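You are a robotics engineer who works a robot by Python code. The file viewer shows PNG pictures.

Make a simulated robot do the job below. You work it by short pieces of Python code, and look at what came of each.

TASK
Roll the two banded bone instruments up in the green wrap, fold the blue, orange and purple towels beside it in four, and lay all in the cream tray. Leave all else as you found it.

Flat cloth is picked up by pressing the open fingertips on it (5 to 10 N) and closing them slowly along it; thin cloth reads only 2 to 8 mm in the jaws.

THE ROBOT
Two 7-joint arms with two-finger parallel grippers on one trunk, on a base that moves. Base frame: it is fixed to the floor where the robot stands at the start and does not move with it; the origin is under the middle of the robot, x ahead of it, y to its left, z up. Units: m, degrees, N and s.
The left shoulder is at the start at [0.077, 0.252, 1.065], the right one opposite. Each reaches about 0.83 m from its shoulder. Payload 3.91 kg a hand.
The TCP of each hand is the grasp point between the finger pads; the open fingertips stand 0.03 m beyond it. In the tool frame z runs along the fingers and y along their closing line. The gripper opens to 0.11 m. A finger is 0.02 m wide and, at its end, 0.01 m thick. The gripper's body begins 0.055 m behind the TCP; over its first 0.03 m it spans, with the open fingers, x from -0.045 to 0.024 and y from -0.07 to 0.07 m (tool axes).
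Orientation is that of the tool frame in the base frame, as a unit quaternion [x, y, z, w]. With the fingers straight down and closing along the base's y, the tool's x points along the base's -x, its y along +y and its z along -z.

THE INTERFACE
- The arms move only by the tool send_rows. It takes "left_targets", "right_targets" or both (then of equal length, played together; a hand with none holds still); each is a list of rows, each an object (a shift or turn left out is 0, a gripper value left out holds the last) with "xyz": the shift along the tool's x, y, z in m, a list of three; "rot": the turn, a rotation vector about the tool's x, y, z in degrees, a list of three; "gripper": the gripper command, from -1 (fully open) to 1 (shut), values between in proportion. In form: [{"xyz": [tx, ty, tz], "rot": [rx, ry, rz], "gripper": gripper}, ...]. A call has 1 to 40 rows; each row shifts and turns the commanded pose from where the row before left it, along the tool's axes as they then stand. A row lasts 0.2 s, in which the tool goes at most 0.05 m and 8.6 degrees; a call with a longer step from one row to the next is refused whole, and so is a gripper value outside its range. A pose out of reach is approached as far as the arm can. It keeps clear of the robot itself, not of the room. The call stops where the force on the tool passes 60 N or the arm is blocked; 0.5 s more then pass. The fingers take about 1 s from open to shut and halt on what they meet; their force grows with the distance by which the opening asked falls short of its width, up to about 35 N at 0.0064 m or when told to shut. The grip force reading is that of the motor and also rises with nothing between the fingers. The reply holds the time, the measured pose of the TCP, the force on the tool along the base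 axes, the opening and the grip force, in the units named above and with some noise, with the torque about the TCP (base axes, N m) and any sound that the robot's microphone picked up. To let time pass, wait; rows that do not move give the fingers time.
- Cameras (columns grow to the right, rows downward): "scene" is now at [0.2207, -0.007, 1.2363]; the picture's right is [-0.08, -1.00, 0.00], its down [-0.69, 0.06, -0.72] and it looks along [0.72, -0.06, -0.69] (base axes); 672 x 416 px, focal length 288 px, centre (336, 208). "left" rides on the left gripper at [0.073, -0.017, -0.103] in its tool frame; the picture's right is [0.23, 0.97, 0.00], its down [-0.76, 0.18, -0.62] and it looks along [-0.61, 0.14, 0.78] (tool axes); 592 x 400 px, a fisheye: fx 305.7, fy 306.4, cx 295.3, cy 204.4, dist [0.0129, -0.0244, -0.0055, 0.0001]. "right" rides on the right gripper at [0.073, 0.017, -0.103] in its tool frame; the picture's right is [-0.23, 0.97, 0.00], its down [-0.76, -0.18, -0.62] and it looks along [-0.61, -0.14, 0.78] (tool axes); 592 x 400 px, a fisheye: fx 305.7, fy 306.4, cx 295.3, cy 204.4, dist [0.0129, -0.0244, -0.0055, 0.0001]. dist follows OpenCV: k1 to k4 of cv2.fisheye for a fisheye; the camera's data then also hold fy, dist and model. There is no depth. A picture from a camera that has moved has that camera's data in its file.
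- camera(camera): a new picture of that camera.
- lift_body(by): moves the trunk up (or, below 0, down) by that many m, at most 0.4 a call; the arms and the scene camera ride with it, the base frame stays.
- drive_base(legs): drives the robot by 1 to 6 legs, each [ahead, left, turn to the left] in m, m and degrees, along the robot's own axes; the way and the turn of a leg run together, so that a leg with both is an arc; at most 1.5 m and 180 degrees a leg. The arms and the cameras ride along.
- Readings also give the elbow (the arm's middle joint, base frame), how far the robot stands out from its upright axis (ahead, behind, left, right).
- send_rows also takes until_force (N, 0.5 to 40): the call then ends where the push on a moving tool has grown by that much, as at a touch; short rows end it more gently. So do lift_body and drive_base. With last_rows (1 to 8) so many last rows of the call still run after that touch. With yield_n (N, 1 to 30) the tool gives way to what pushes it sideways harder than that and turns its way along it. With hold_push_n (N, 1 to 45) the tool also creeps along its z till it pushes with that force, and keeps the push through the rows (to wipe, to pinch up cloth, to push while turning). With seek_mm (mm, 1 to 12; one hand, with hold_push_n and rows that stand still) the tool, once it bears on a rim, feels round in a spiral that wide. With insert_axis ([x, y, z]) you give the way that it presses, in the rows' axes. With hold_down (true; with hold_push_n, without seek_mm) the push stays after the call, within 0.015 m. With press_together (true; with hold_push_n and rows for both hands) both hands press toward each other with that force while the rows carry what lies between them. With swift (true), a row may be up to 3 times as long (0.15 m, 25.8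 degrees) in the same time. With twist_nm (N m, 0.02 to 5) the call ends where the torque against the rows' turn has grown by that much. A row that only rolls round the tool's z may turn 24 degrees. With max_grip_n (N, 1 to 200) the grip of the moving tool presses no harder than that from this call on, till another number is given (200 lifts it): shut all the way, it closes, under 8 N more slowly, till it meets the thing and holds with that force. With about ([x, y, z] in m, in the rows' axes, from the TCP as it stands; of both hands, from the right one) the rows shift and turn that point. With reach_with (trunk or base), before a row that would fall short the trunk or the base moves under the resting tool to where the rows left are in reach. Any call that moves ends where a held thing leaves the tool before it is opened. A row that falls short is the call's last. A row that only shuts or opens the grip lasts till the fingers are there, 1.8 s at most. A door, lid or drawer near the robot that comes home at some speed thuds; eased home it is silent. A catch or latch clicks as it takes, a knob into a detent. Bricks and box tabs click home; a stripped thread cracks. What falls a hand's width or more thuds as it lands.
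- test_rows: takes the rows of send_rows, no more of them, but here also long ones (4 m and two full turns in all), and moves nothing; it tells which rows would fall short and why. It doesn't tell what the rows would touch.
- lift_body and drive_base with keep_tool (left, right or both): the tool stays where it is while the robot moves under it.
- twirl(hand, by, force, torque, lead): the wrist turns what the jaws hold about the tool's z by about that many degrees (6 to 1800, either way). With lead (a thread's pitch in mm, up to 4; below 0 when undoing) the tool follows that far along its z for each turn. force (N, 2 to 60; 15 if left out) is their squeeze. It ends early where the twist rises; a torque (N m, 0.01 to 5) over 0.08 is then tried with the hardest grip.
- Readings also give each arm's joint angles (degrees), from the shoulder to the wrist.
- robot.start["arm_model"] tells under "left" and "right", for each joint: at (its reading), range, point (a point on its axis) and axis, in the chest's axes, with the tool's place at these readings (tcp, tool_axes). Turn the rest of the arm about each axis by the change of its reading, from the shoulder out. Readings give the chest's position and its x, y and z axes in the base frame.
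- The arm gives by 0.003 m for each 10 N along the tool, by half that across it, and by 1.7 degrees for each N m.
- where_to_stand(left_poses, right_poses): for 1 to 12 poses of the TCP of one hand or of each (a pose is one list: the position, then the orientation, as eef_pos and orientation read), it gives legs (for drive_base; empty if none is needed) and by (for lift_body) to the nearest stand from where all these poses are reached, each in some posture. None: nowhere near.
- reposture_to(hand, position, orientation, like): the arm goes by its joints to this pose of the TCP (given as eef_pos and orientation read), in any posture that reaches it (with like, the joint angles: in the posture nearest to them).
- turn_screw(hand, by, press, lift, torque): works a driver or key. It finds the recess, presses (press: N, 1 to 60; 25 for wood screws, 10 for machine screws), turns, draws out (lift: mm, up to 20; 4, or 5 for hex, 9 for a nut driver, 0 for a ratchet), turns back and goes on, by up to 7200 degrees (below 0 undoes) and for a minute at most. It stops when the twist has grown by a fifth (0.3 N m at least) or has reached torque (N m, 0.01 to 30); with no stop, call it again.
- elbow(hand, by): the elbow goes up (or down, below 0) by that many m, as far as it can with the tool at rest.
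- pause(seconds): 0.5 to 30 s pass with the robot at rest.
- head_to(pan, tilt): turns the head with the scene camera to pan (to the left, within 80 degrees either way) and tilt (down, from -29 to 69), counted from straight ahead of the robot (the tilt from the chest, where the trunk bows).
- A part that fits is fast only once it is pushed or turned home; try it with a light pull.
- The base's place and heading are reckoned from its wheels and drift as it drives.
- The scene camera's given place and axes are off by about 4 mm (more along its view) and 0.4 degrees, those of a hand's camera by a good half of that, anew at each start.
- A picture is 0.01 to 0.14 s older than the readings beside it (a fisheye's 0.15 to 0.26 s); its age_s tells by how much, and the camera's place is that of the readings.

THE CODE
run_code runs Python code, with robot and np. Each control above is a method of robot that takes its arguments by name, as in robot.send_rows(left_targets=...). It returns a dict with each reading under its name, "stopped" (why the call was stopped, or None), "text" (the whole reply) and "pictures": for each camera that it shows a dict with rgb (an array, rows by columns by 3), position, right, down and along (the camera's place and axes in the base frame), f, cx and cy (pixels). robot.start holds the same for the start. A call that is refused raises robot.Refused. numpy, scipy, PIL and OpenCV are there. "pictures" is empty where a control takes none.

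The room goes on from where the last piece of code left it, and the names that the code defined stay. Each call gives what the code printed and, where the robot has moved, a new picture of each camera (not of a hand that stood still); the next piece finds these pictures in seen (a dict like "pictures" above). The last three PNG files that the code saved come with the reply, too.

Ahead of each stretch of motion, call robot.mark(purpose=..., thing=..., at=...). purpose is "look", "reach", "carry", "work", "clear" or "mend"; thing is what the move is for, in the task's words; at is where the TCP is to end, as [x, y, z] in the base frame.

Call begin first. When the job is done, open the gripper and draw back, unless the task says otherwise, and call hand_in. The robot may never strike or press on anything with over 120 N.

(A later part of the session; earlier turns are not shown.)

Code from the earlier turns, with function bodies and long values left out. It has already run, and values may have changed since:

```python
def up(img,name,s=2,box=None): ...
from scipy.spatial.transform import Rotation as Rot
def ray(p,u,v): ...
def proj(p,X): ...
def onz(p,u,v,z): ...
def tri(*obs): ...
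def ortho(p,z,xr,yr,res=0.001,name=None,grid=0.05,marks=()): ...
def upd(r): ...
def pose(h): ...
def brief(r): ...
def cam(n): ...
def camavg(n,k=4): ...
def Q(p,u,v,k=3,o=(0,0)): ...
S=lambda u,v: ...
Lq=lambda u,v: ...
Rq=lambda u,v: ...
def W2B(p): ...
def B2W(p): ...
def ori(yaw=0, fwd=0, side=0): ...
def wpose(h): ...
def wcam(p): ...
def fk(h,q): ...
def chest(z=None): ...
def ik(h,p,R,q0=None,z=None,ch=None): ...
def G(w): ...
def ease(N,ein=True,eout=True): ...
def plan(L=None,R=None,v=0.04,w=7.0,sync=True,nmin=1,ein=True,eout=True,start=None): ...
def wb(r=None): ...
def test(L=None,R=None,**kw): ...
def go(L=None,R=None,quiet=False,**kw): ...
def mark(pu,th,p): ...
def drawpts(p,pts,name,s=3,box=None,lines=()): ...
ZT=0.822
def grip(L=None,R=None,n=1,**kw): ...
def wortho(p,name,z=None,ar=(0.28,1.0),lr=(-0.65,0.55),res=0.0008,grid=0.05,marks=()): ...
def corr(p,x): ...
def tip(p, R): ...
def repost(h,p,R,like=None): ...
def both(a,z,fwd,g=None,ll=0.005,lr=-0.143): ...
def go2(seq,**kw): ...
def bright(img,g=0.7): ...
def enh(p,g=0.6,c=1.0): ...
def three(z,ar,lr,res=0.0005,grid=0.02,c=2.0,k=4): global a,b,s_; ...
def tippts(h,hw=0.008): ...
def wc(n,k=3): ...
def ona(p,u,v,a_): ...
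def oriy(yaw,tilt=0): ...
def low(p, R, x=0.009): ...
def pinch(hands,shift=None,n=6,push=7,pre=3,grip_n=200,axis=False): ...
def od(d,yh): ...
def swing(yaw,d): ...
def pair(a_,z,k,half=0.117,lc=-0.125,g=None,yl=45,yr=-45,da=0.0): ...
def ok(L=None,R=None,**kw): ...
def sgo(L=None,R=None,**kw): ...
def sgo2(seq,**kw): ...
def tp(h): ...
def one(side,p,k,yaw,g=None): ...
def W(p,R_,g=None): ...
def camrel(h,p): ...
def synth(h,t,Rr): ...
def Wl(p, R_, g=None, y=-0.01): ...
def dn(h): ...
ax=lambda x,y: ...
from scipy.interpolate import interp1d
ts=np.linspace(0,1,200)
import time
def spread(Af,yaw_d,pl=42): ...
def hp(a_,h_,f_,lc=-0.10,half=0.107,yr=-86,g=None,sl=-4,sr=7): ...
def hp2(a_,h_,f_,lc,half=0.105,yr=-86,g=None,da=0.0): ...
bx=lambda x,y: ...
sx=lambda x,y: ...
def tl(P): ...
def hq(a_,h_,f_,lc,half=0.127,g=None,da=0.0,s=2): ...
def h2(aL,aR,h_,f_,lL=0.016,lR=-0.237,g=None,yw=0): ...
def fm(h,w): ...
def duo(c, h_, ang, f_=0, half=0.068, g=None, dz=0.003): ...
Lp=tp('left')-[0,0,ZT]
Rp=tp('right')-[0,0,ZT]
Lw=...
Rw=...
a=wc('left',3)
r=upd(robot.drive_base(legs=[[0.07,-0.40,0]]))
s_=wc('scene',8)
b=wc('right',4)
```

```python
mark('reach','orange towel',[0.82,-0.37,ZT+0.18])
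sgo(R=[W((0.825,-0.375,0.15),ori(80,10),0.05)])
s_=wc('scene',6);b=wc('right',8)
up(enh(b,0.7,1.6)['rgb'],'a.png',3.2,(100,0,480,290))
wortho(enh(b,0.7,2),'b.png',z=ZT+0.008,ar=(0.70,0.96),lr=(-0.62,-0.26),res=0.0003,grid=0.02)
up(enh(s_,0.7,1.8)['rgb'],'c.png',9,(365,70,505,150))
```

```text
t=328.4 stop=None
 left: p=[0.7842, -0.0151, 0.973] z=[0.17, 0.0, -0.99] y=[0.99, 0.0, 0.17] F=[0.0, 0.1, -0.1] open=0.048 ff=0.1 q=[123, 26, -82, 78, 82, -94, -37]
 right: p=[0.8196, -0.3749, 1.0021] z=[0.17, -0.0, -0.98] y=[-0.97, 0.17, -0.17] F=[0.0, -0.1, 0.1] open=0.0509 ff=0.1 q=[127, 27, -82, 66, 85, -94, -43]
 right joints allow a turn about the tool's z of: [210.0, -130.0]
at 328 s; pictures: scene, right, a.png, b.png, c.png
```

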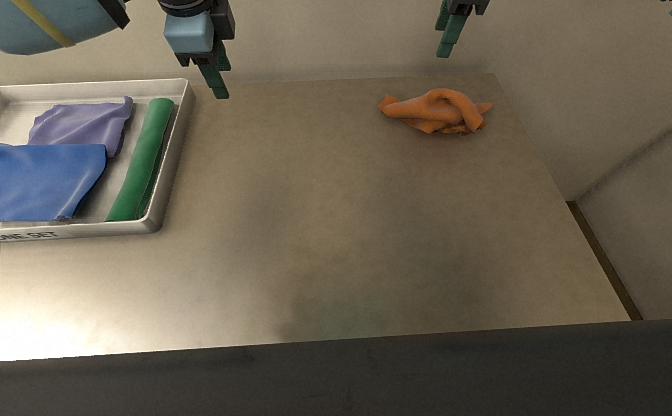

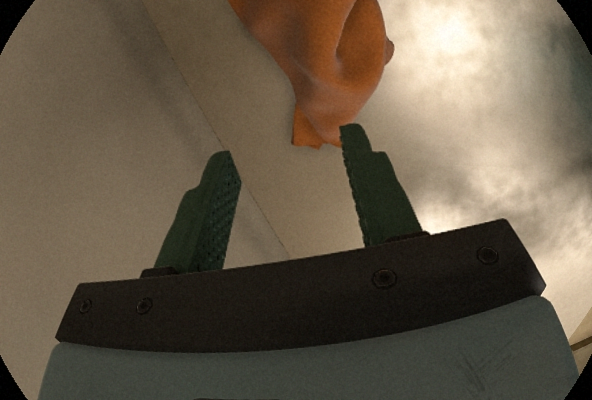

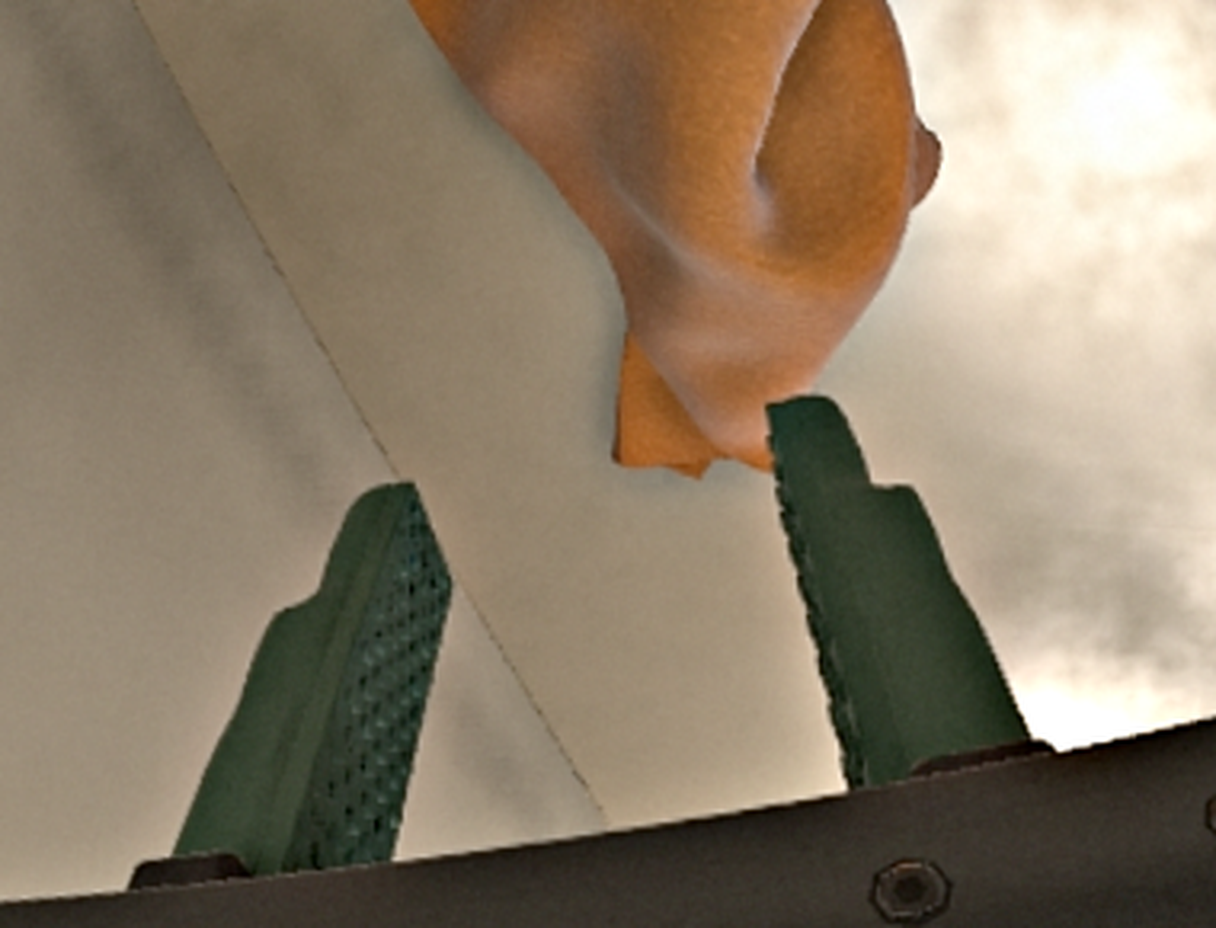

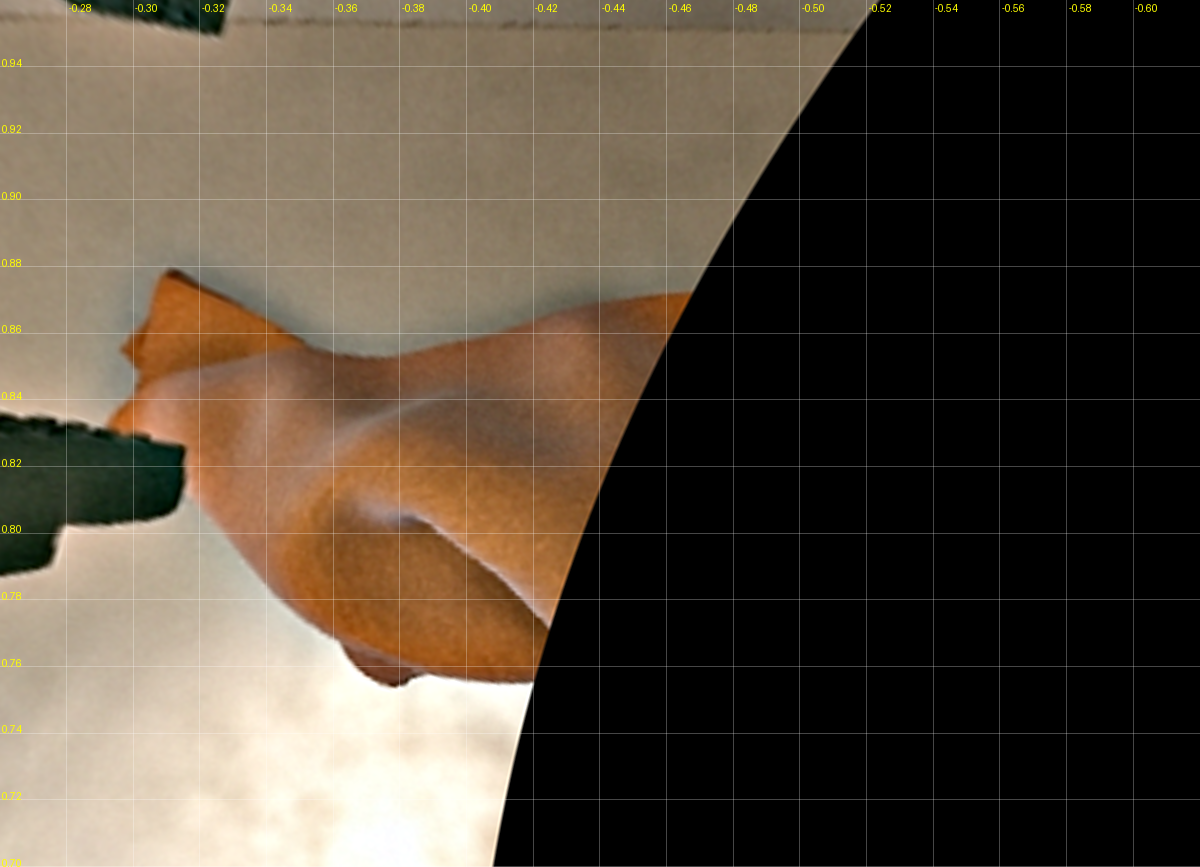

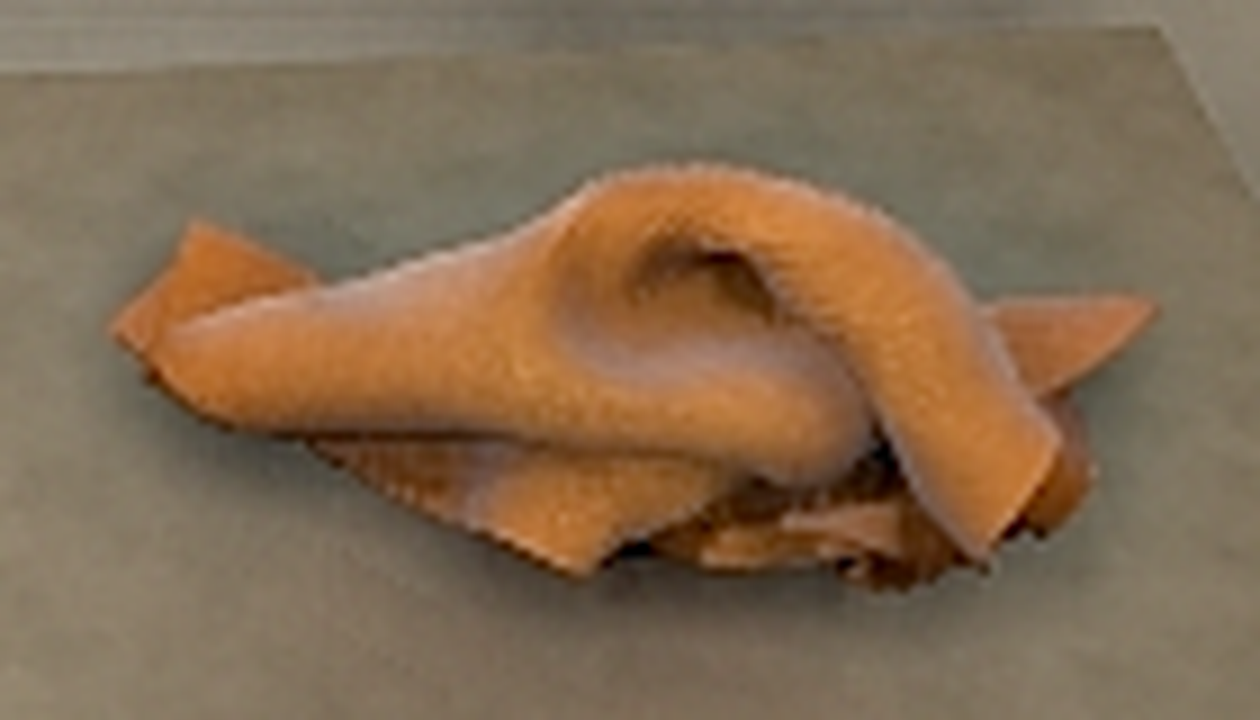

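```python
mark('reach','orange towel',[0.825,-0.50,ZT+0.16])
b0=b
sgo(R=[W((0.83,-0.50,0.13),ori(75,9),0.05)])
s_=wc('scene',6);b=wc('right',8)
up(enh(b,0.7,1.6)['rgb'],'a.png',3.2,(100,0,480,290))
wortho(enh(b,0.7,2),'b.png',z=ZT+0.008,ar=(0.70,0.96),lr=(-0.62,-0.26),res=0.0003,grid=0.02)
```

```text
t=330.1 stop=None
 left: p=[0.7842, -0.0151, 0.9729] z=[0.17, 0.0, -0.99] y=[0.99, 0.0, 0.17] F=[-0.2, 0.1, -0.1] open=0.048 ff=0.0 q=[123, 26, -82, 78, 82, -94, -37]
 right: p=[0.825, -0.4992, 0.9807] z=[0.16, 0.0, -0.99] y=[-0.95, 0.26, -0.15] F=[-0.3, 0.0, 0.2] open=0.0509 ff=0.0 q=[125, 38, -83, 61, 85, -92, -52]
 right joints allow a turn about the tool's z of: [220.0, -120.0]
at 330 s; pictures: scene, right, a.png, b.png
```

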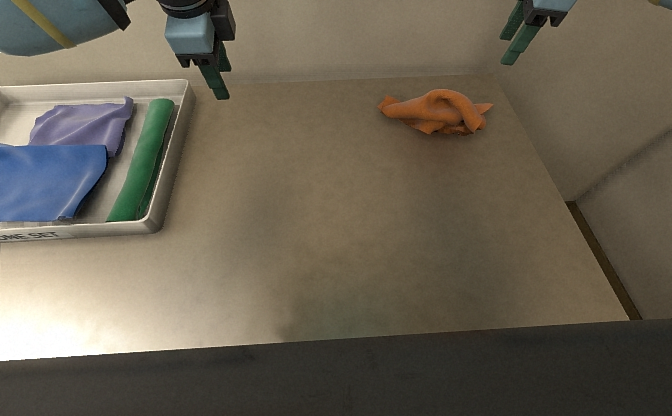

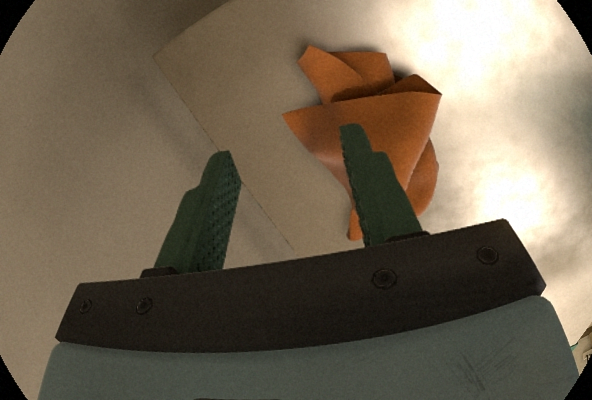

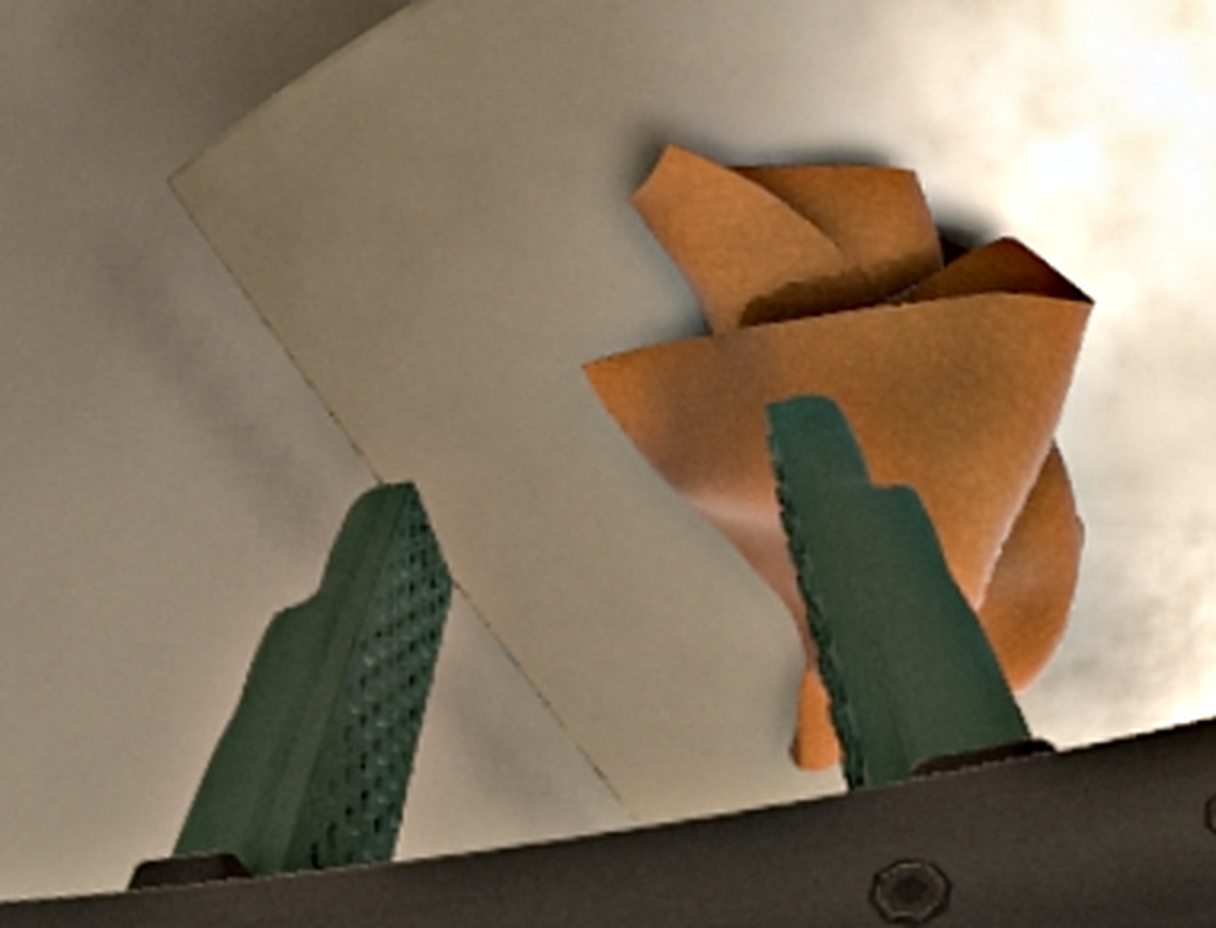

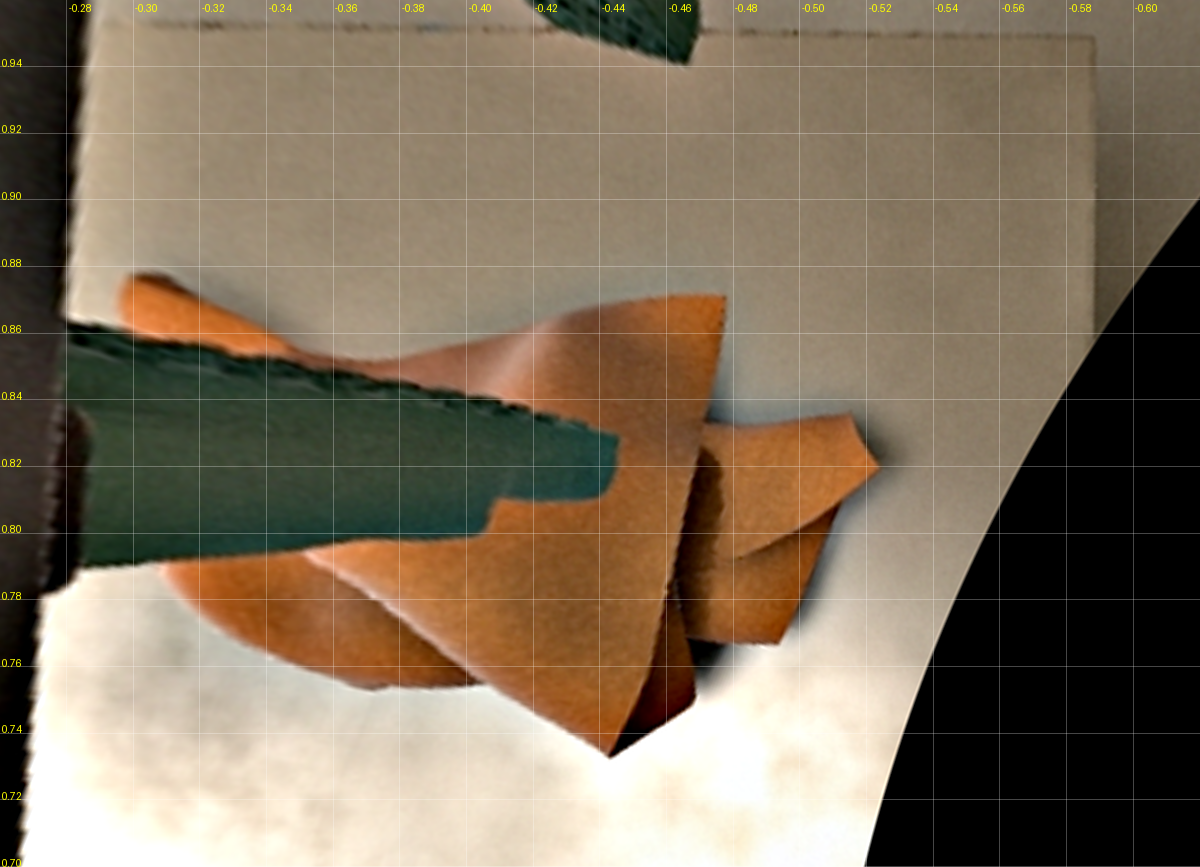

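```python
b1=b
for f_ in (0,3,5,8):
    print(f_,ok(R=[W((0.85,-0.47,0.07),ori(45,6),0.045),W((0.855,-0.45,0.04),ori(20,f_+1),0.045),W((0.855,-0.447,0.002),ori(20,f_),0.045)]))
bx=lambda x,y:(100+x/3.2,y/3.2); sx=lambda x,y:(365+x/9,70+y/9)
print('right tip',tri((s_,*sx(1160,308)),(b1,*bx(670,145))),tri((s_,*sx(1140,298)),(b1,*bx(632,198))))
print('near end',tri((s_,*sx(985,555)),(b1,*bx(1093,302))))
print('lower corner',tri((s_,*sx(1090,470)),(b1,*bx(913,170))))
print('left fold',tri((s_,*sx(195,222)),(b1,*bx(797,765))),tri((b0,*bx(615,460)),(b1,*bx(797,765))))
```

```text
0 True
3 True
5 True
8 True
right tip (array([ 0.8132, -0.5284,  0.8503]), [0.0033, 0.0033]) (array([ 0.823 , -0.5239,  0.85  ]), [0.0084, 0.0084])
near end (array([ 0.7344, -0.4587,  0.857 ]), [0.0039, 0.0039])
lower corner (array([ 0.766 , -0.499 ,  0.8462]), [0.0016, 0.0016])
left fold (array([ 0.8684, -0.3177,  0.8424]), [0.0037, 0.0037]) (array([ 0.8703, -0.3195,  0.8481]), [0.0008, 0.0008])
at 330 s; pictures: scene
```

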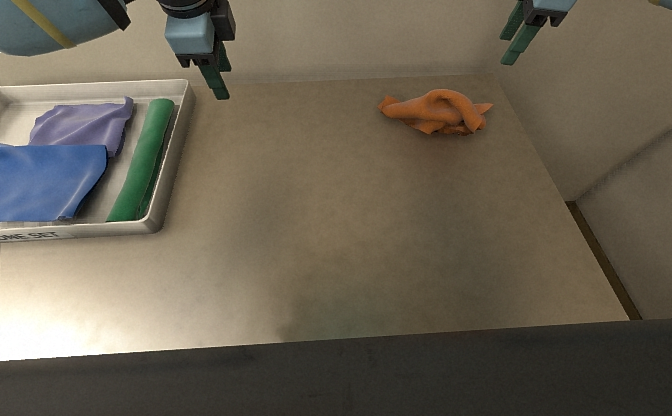

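```python
mark('reach','orange towel',[0.852,-0.465,ZT+0.105])
sgo(R=[W((0.852,-0.468,0.075),ori(55,1),0.045)])
b=wc('right',8)
up(enh(b,0.7,1.6)['rgb'],'a.png',3.2,(100,0,480,290))
wortho(enh(b,0.7,2),'b.png',z=ZT+0.008,ar=(0.72,0.92),lr=(-0.58,-0.34),res=0.00025,grid=0.02)
```

```text
t=331.7 stop=None
 left: p=[0.7843, -0.0152, 0.9731] z=[0.17, 0.0, -0.98] y=[0.98, 0.0, 0.17] F=[-0.1, 0.1, 0.1] open=0.048 ff=0.0 q=[123, 26, -82, 78, 82, -94, -37]
 right: p=[0.8524, -0.4678, 0.9272] z=[0.01, 0.0, -1.0] y=[-0.82, 0.57, -0.01] F=[-0.3, -0.1, 0.1] open=0.0449 ff=0.0 q=[121, 22, -83, 36, 84, -94, -42]
 right joints allow a turn about the tool's z of: [210.0, -130.0]
at 332 s; pictures: scene, right, a.png, b.png
```

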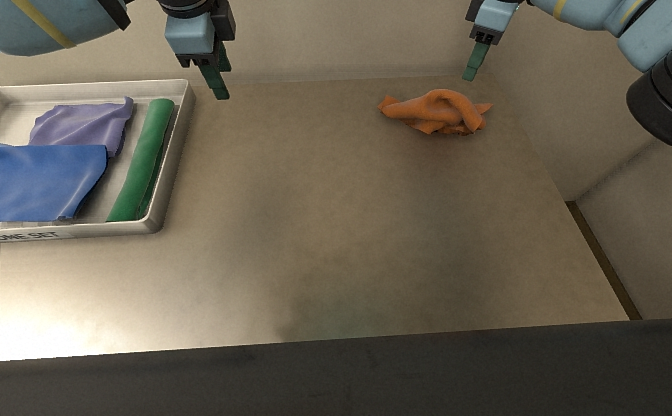

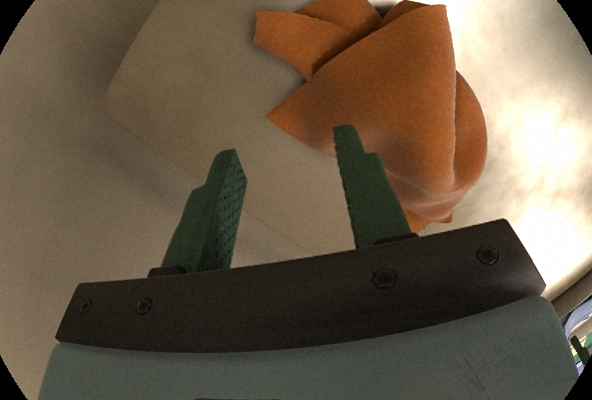

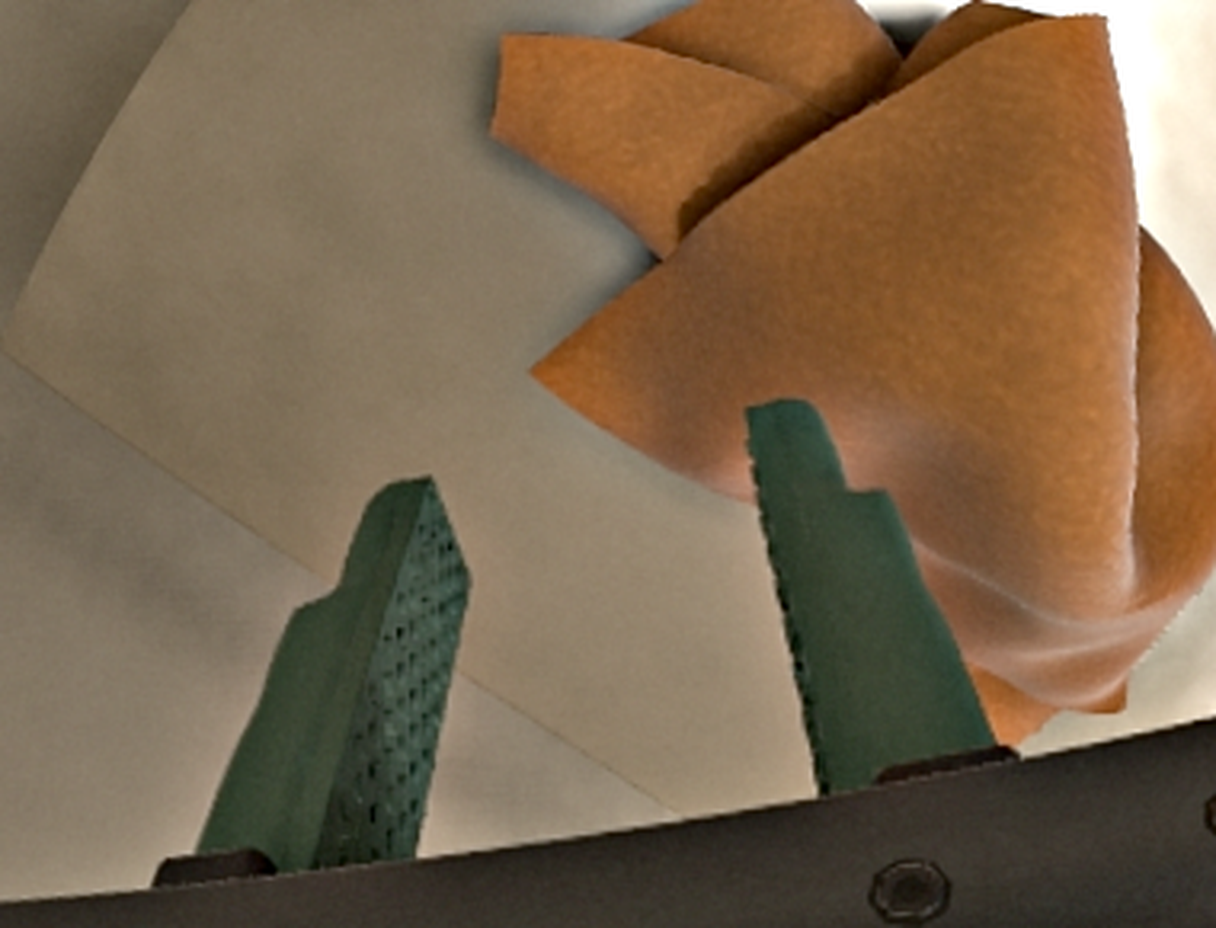

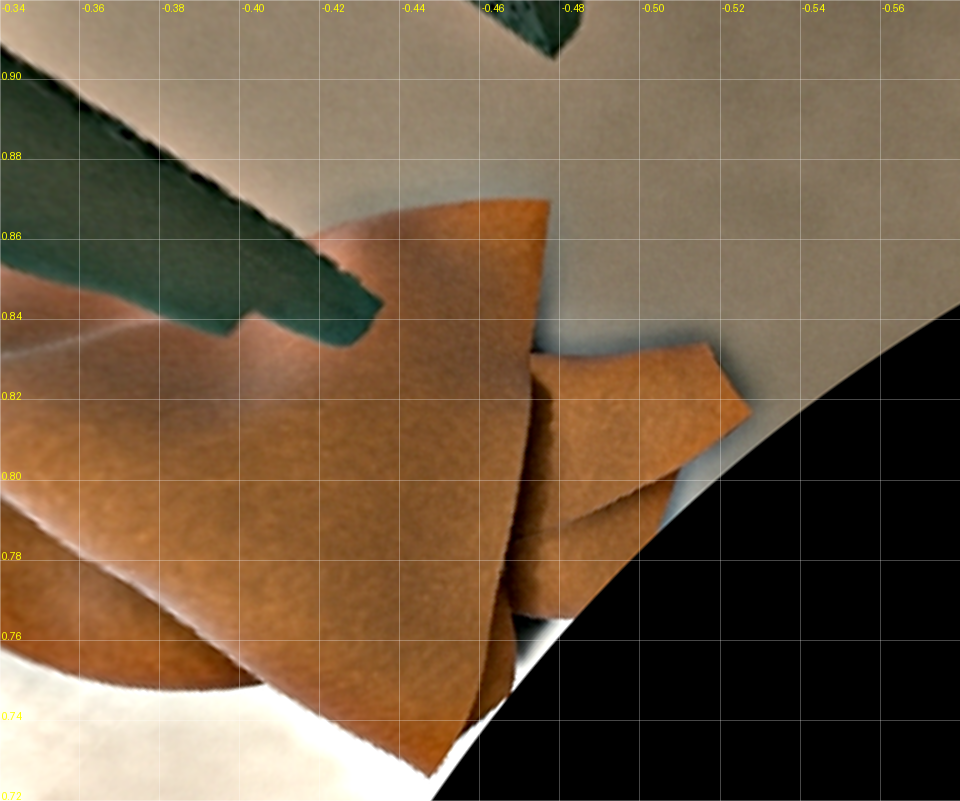

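```python
print('corner',tri((b1,*bx(583,367)),(b,*bx(530,372))), b1['position'].round(3), b['position'].round(3))
print('near end',tri((b1,*bx(1093,302)),(b,*bx(1105,16))))
print('tip',tri((b1,*bx(670,145)),(b,*bx(503,35))),tri((b1,*bx(632,198)),(b,*bx(490,133))))
# ridge in scene vs. near-going edge
E1=[bx(*q) for q in[(583,367),(650,347),(715,335),(800,318),(900,303),(1000,292),(1093,302)]]
E2=[bx(*q) for q in[(600,310),(660,262),(720,205),(800,148),(900,88),(1000,35)]]
fs=interp1d(np.linspace(0,1,len(E1)),np.array(E1).T)
for q in E2:
    print(min((tri((b1,*fs(t)),(b,*q)) for t in ts),key=lambda r:r[1][0]))
E1=[bx(*q) for q in[(583,367),(630,432),(680,490),(735,540),(780,590)]]
fs=interp1d(np.linspace(0,1,len(E1)),np.array(E1).T)
for q in [bx(590,420),bx(660,463),bx(745,500)]:
    print('far edge',min((tri((b1,*fs(t)),(b,*q)) for t in ts),key=lambda r:r[1][0]))
Es=[sx(*q) for q in[(600,180),(700,163),(800,180),(900,230),(975,300),(1030,400),(1060,440)]]
fs=interp1d(np.linspace(0,1,len(Es)),np.array(Es).T)
for q in E2:
    print('sil',min((tri((s_,*fs(t)),(b,*q)) for t in ts),key=lambda r:r[1][0]))
```

```text
corner (array([ 0.8705, -0.4764,  0.8295]), [0.0006, 0.0006]) [ 0.772 -0.564  1.076] [ 0.793 -0.515  1.03 ]
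near end (array([ 0.7381, -0.4595,  0.8655]), [0.0005, 0.0005])
tip (array([ 0.8149, -0.5262,  0.8514]), [0.0006, 0.0006]) (array([ 0.8323, -0.5163,  0.8399]), [0.0002, 0.0002])
(array([ 0.8478, -0.4753,  0.8341]), [0.0001, 0.0001])
(array([ 0.83  , -0.4749,  0.8423]), [0.0, 0.0])
(array([ 0.8122, -0.4775,  0.8562]), [0.0, 0.0])
(array([ 0.7948, -0.4759,  0.8611]), [0.0, 0.0])
(array([ 0.7752, -0.4725,  0.8635]), [0.0001, 0.0001])
(array([ 0.7559, -0.4688,  0.867 ]), [0.0001, 0.0001])
far edge (array([ 0.879 , -0.4523,  0.8063]), [0.0, 0.0])
far edge (array([ 0.8767, -0.4306,  0.8051]), [0.0, 0.0])
far edge (array([ 0.8615, -0.4179,  0.8288]), [0.0, 0.0])
sil (array([ 0.8438, -0.4781,  0.8485]), [0.0002, 0.0002])
sil (array([ 0.8277, -0.4775,  0.855 ]), [0.0002, 0.0002])
sil (array([ 0.8117, -0.4783,  0.8595]), [0.0001, 0.0001])
sil (array([ 0.7948, -0.4768,  0.8652]), [0.0001, 0.0001])
sil (array([ 0.7757, -0.474 ,  0.8696]), [0.0001, 0.0001])
sil (array([ 0.7576, -0.471 ,  0.8744]), [0.0001, 0.0001])
at 332 s; pictures: none, as the robot has not moved
```

```python
mark('reach','orange towel',[0.853,-0.443,ZT+0.04])
sgo(R=[W((0.856,-0.450,0.04),ori(25,0),0.046),W((0.854,-0.444,0.011),ori(14,0),0.046)],v=0.025)
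b=wc('right',6)
up(enh(b,0.7,1.6)['rgb'],'a.png',3.2,(100,0,480,290))
wortho(enh(b,0.7,2),'b.png',z=ZT+0.004,ar=(0.78,0.92),lr=(-0.54,-0.36),res=0.0002,grid=0.02,marks=fm('right',0.046))
```

```text
t=333.9 stop=None
 left: p=[0.7842, -0.0153, 0.9732] z=[0.17, 0.0, -0.99] y=[0.99, 0.0, 0.17] F=[0.0, 0.1, 0.0] open=0.048 ff=0.0 q=[123, 26, -82, 78, 82, -94, -37]
 right: p=[0.8533, -0.4448, 0.8627] z=[0.0, 0.0, -1.0] y=[-0.24, 0.97, 0.0] F=[0.1, 0.0, 0.0] open=0.0449 ff=0.0 q=[116, 19, -86, 34, 85, -88, 0]
 right joints allow a turn about the tool's z of: [170.0, -170.0]
at 334 s; pictures: scene, right, a.png, b.png
```

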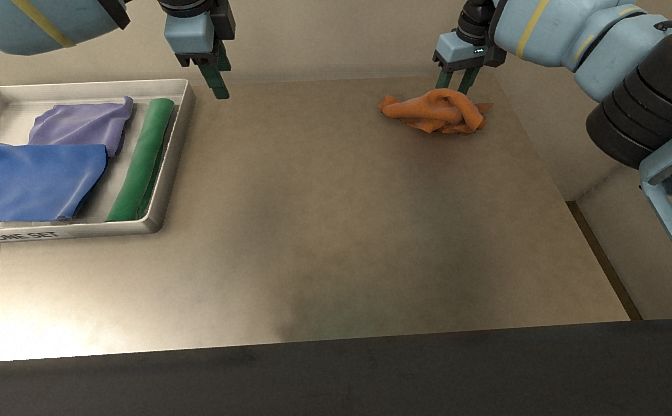

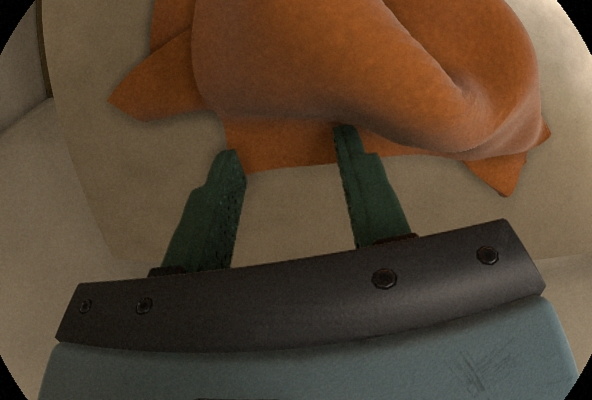

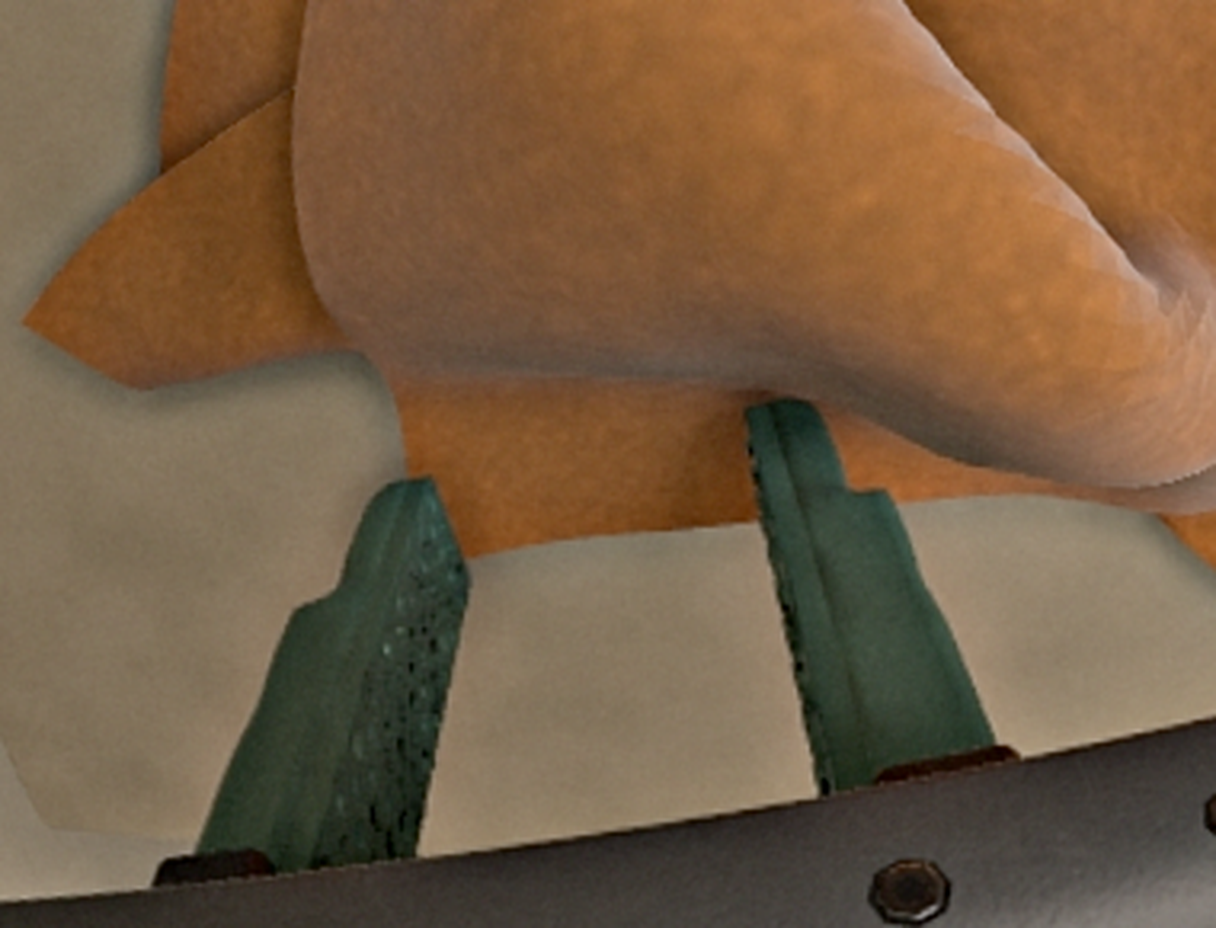

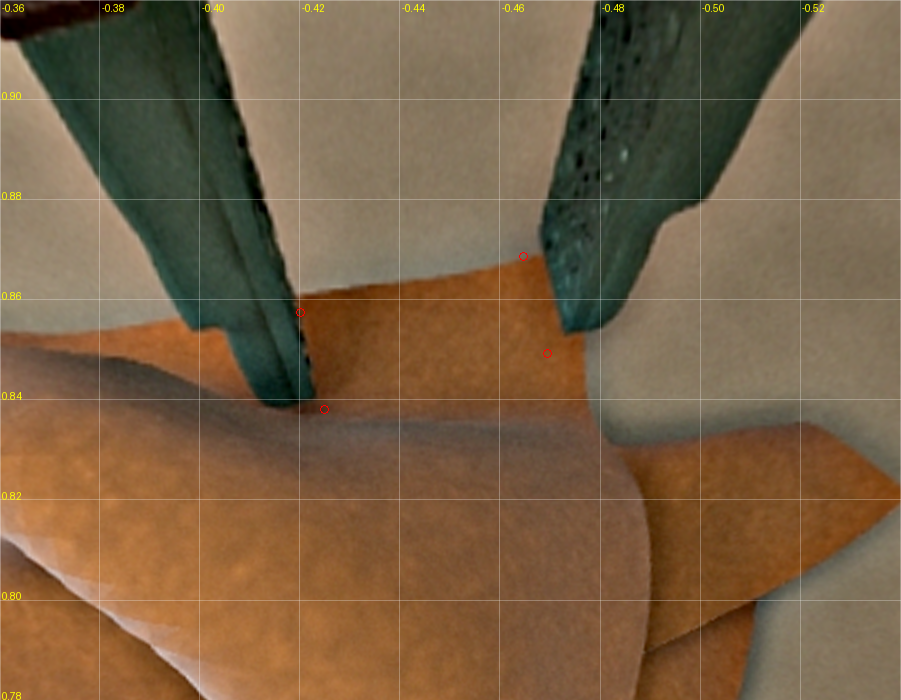

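```python
go(R=[W((0.852,-0.441,0.006),ori(14,0))],quiet=True)
pinch(['right'],n=10,push=8)
b=wc('right',4)
up(enh(b,0.7,1.6)['rgb'],'a.png',3.2,(100,0,480,290))
```

```text
t=343.5 stop=None
 left: p=[0.7837, -0.015, 0.9735] z=[0.17, 0.0, -0.99] y=[0.99, 0.0, 0.17] F=[0.0, 0.0, -0.1] open=0.048 ff=0.1 q=[123, 26, -82, 78, 82, -94, -37]
 right: p=[0.8526, -0.4401, 0.8505] z=[0.01, 0.0, -1.0] y=[-0.24, 0.97, -0.0] F=[-1.4, -0.1, 7.0] open=0.0038 ff=3.8 q=[115, 19, -85, 36, 84, -87, 2]
 right joints allow a turn about the tool's z of: [170.0, -170.0]
at 344 s; pictures: scene, right, a.png
```

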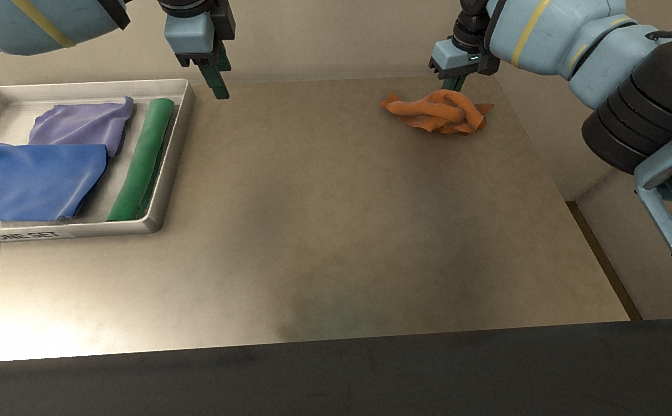

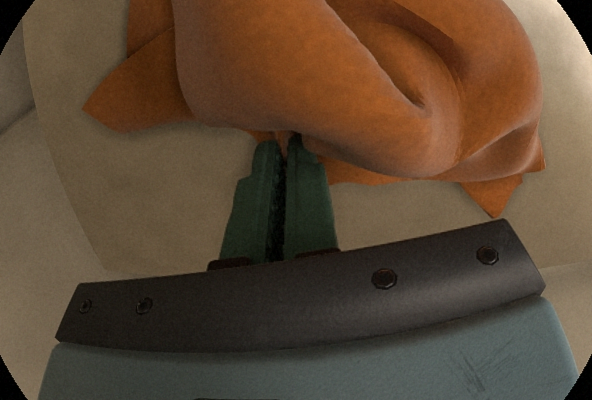

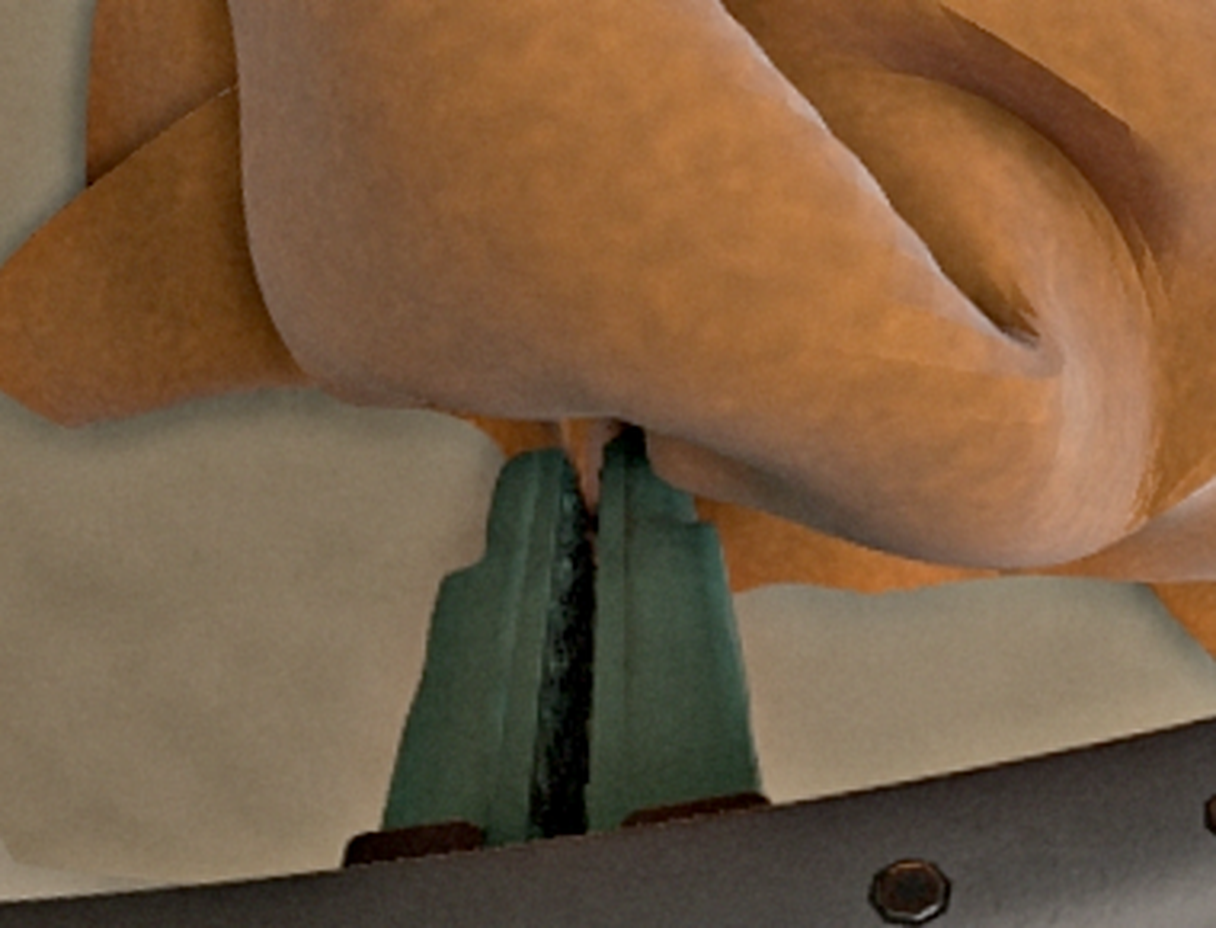

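```python
mark('work','orange towel',[0.69,-0.30,ZT+0.42])
Rw=[W((0.848,-0.44,0.045),ori(14,3)),W((0.81,-0.43,0.17),ori(20,15)),one('R',(0.745,-0.37,0.31),0.65,35),one('R',(0.705,-0.29,0.40),0.9,50)]
Lw=[W((0.76,-0.02,0.14),ori(-90,8,-15),0.045),W((0.72,-0.04,0.16),ori(-90,5,-35),0.045),W((0.68,-0.07,0.18),ori(-87,2,-55),0.04),W((0.66,-0.11,0.19),Rot.from_euler('z',8,degrees=True)*ori(-90,0,-72),0.04)]
sgo(L=Lw,R=Rw,v=0.028)
time.sleep(3)
s_=wc('scene',4);b=wc('right',4);a=wc('left',4)
up(enh(s_,0.65,1.6)['rgb'],'a.png',4,(230,0,530,220))
up(enh(a,0.6,1.5)['rgb'],'b.png',2)
up(enh(b,0.6,1.5)['rgb'],'c.png',2)
```

```text
t=347.8 stop=None
 left: p=[0.6564, -0.0827, 1.0212] z=[0.14, -0.94, -0.31] y=[0.99, 0.14, 0.0] F=[0.8, -0.9, -0.5] open=0.0389 ff=0.0 q=[91, 49, -54, 114, 111, -44, -33]
 right: p=[0.6893, -0.3006, 1.24] z=[0.55, 0.38, -0.74] y=[-0.71, 0.68, -0.18] F=[0.0, -1.0, -1.0] open=0.0024 ff=35.0 q=[141, 39, -64, 98, 92, -88, 14]
 left joints allow a turn about the tool's z of: [140.0, -240.0] | right joints allow a turn about the tool's z of: [160.0, -180.0]
at 351 s; pictures: scene, right, left, a.png, b.png, c.png
```

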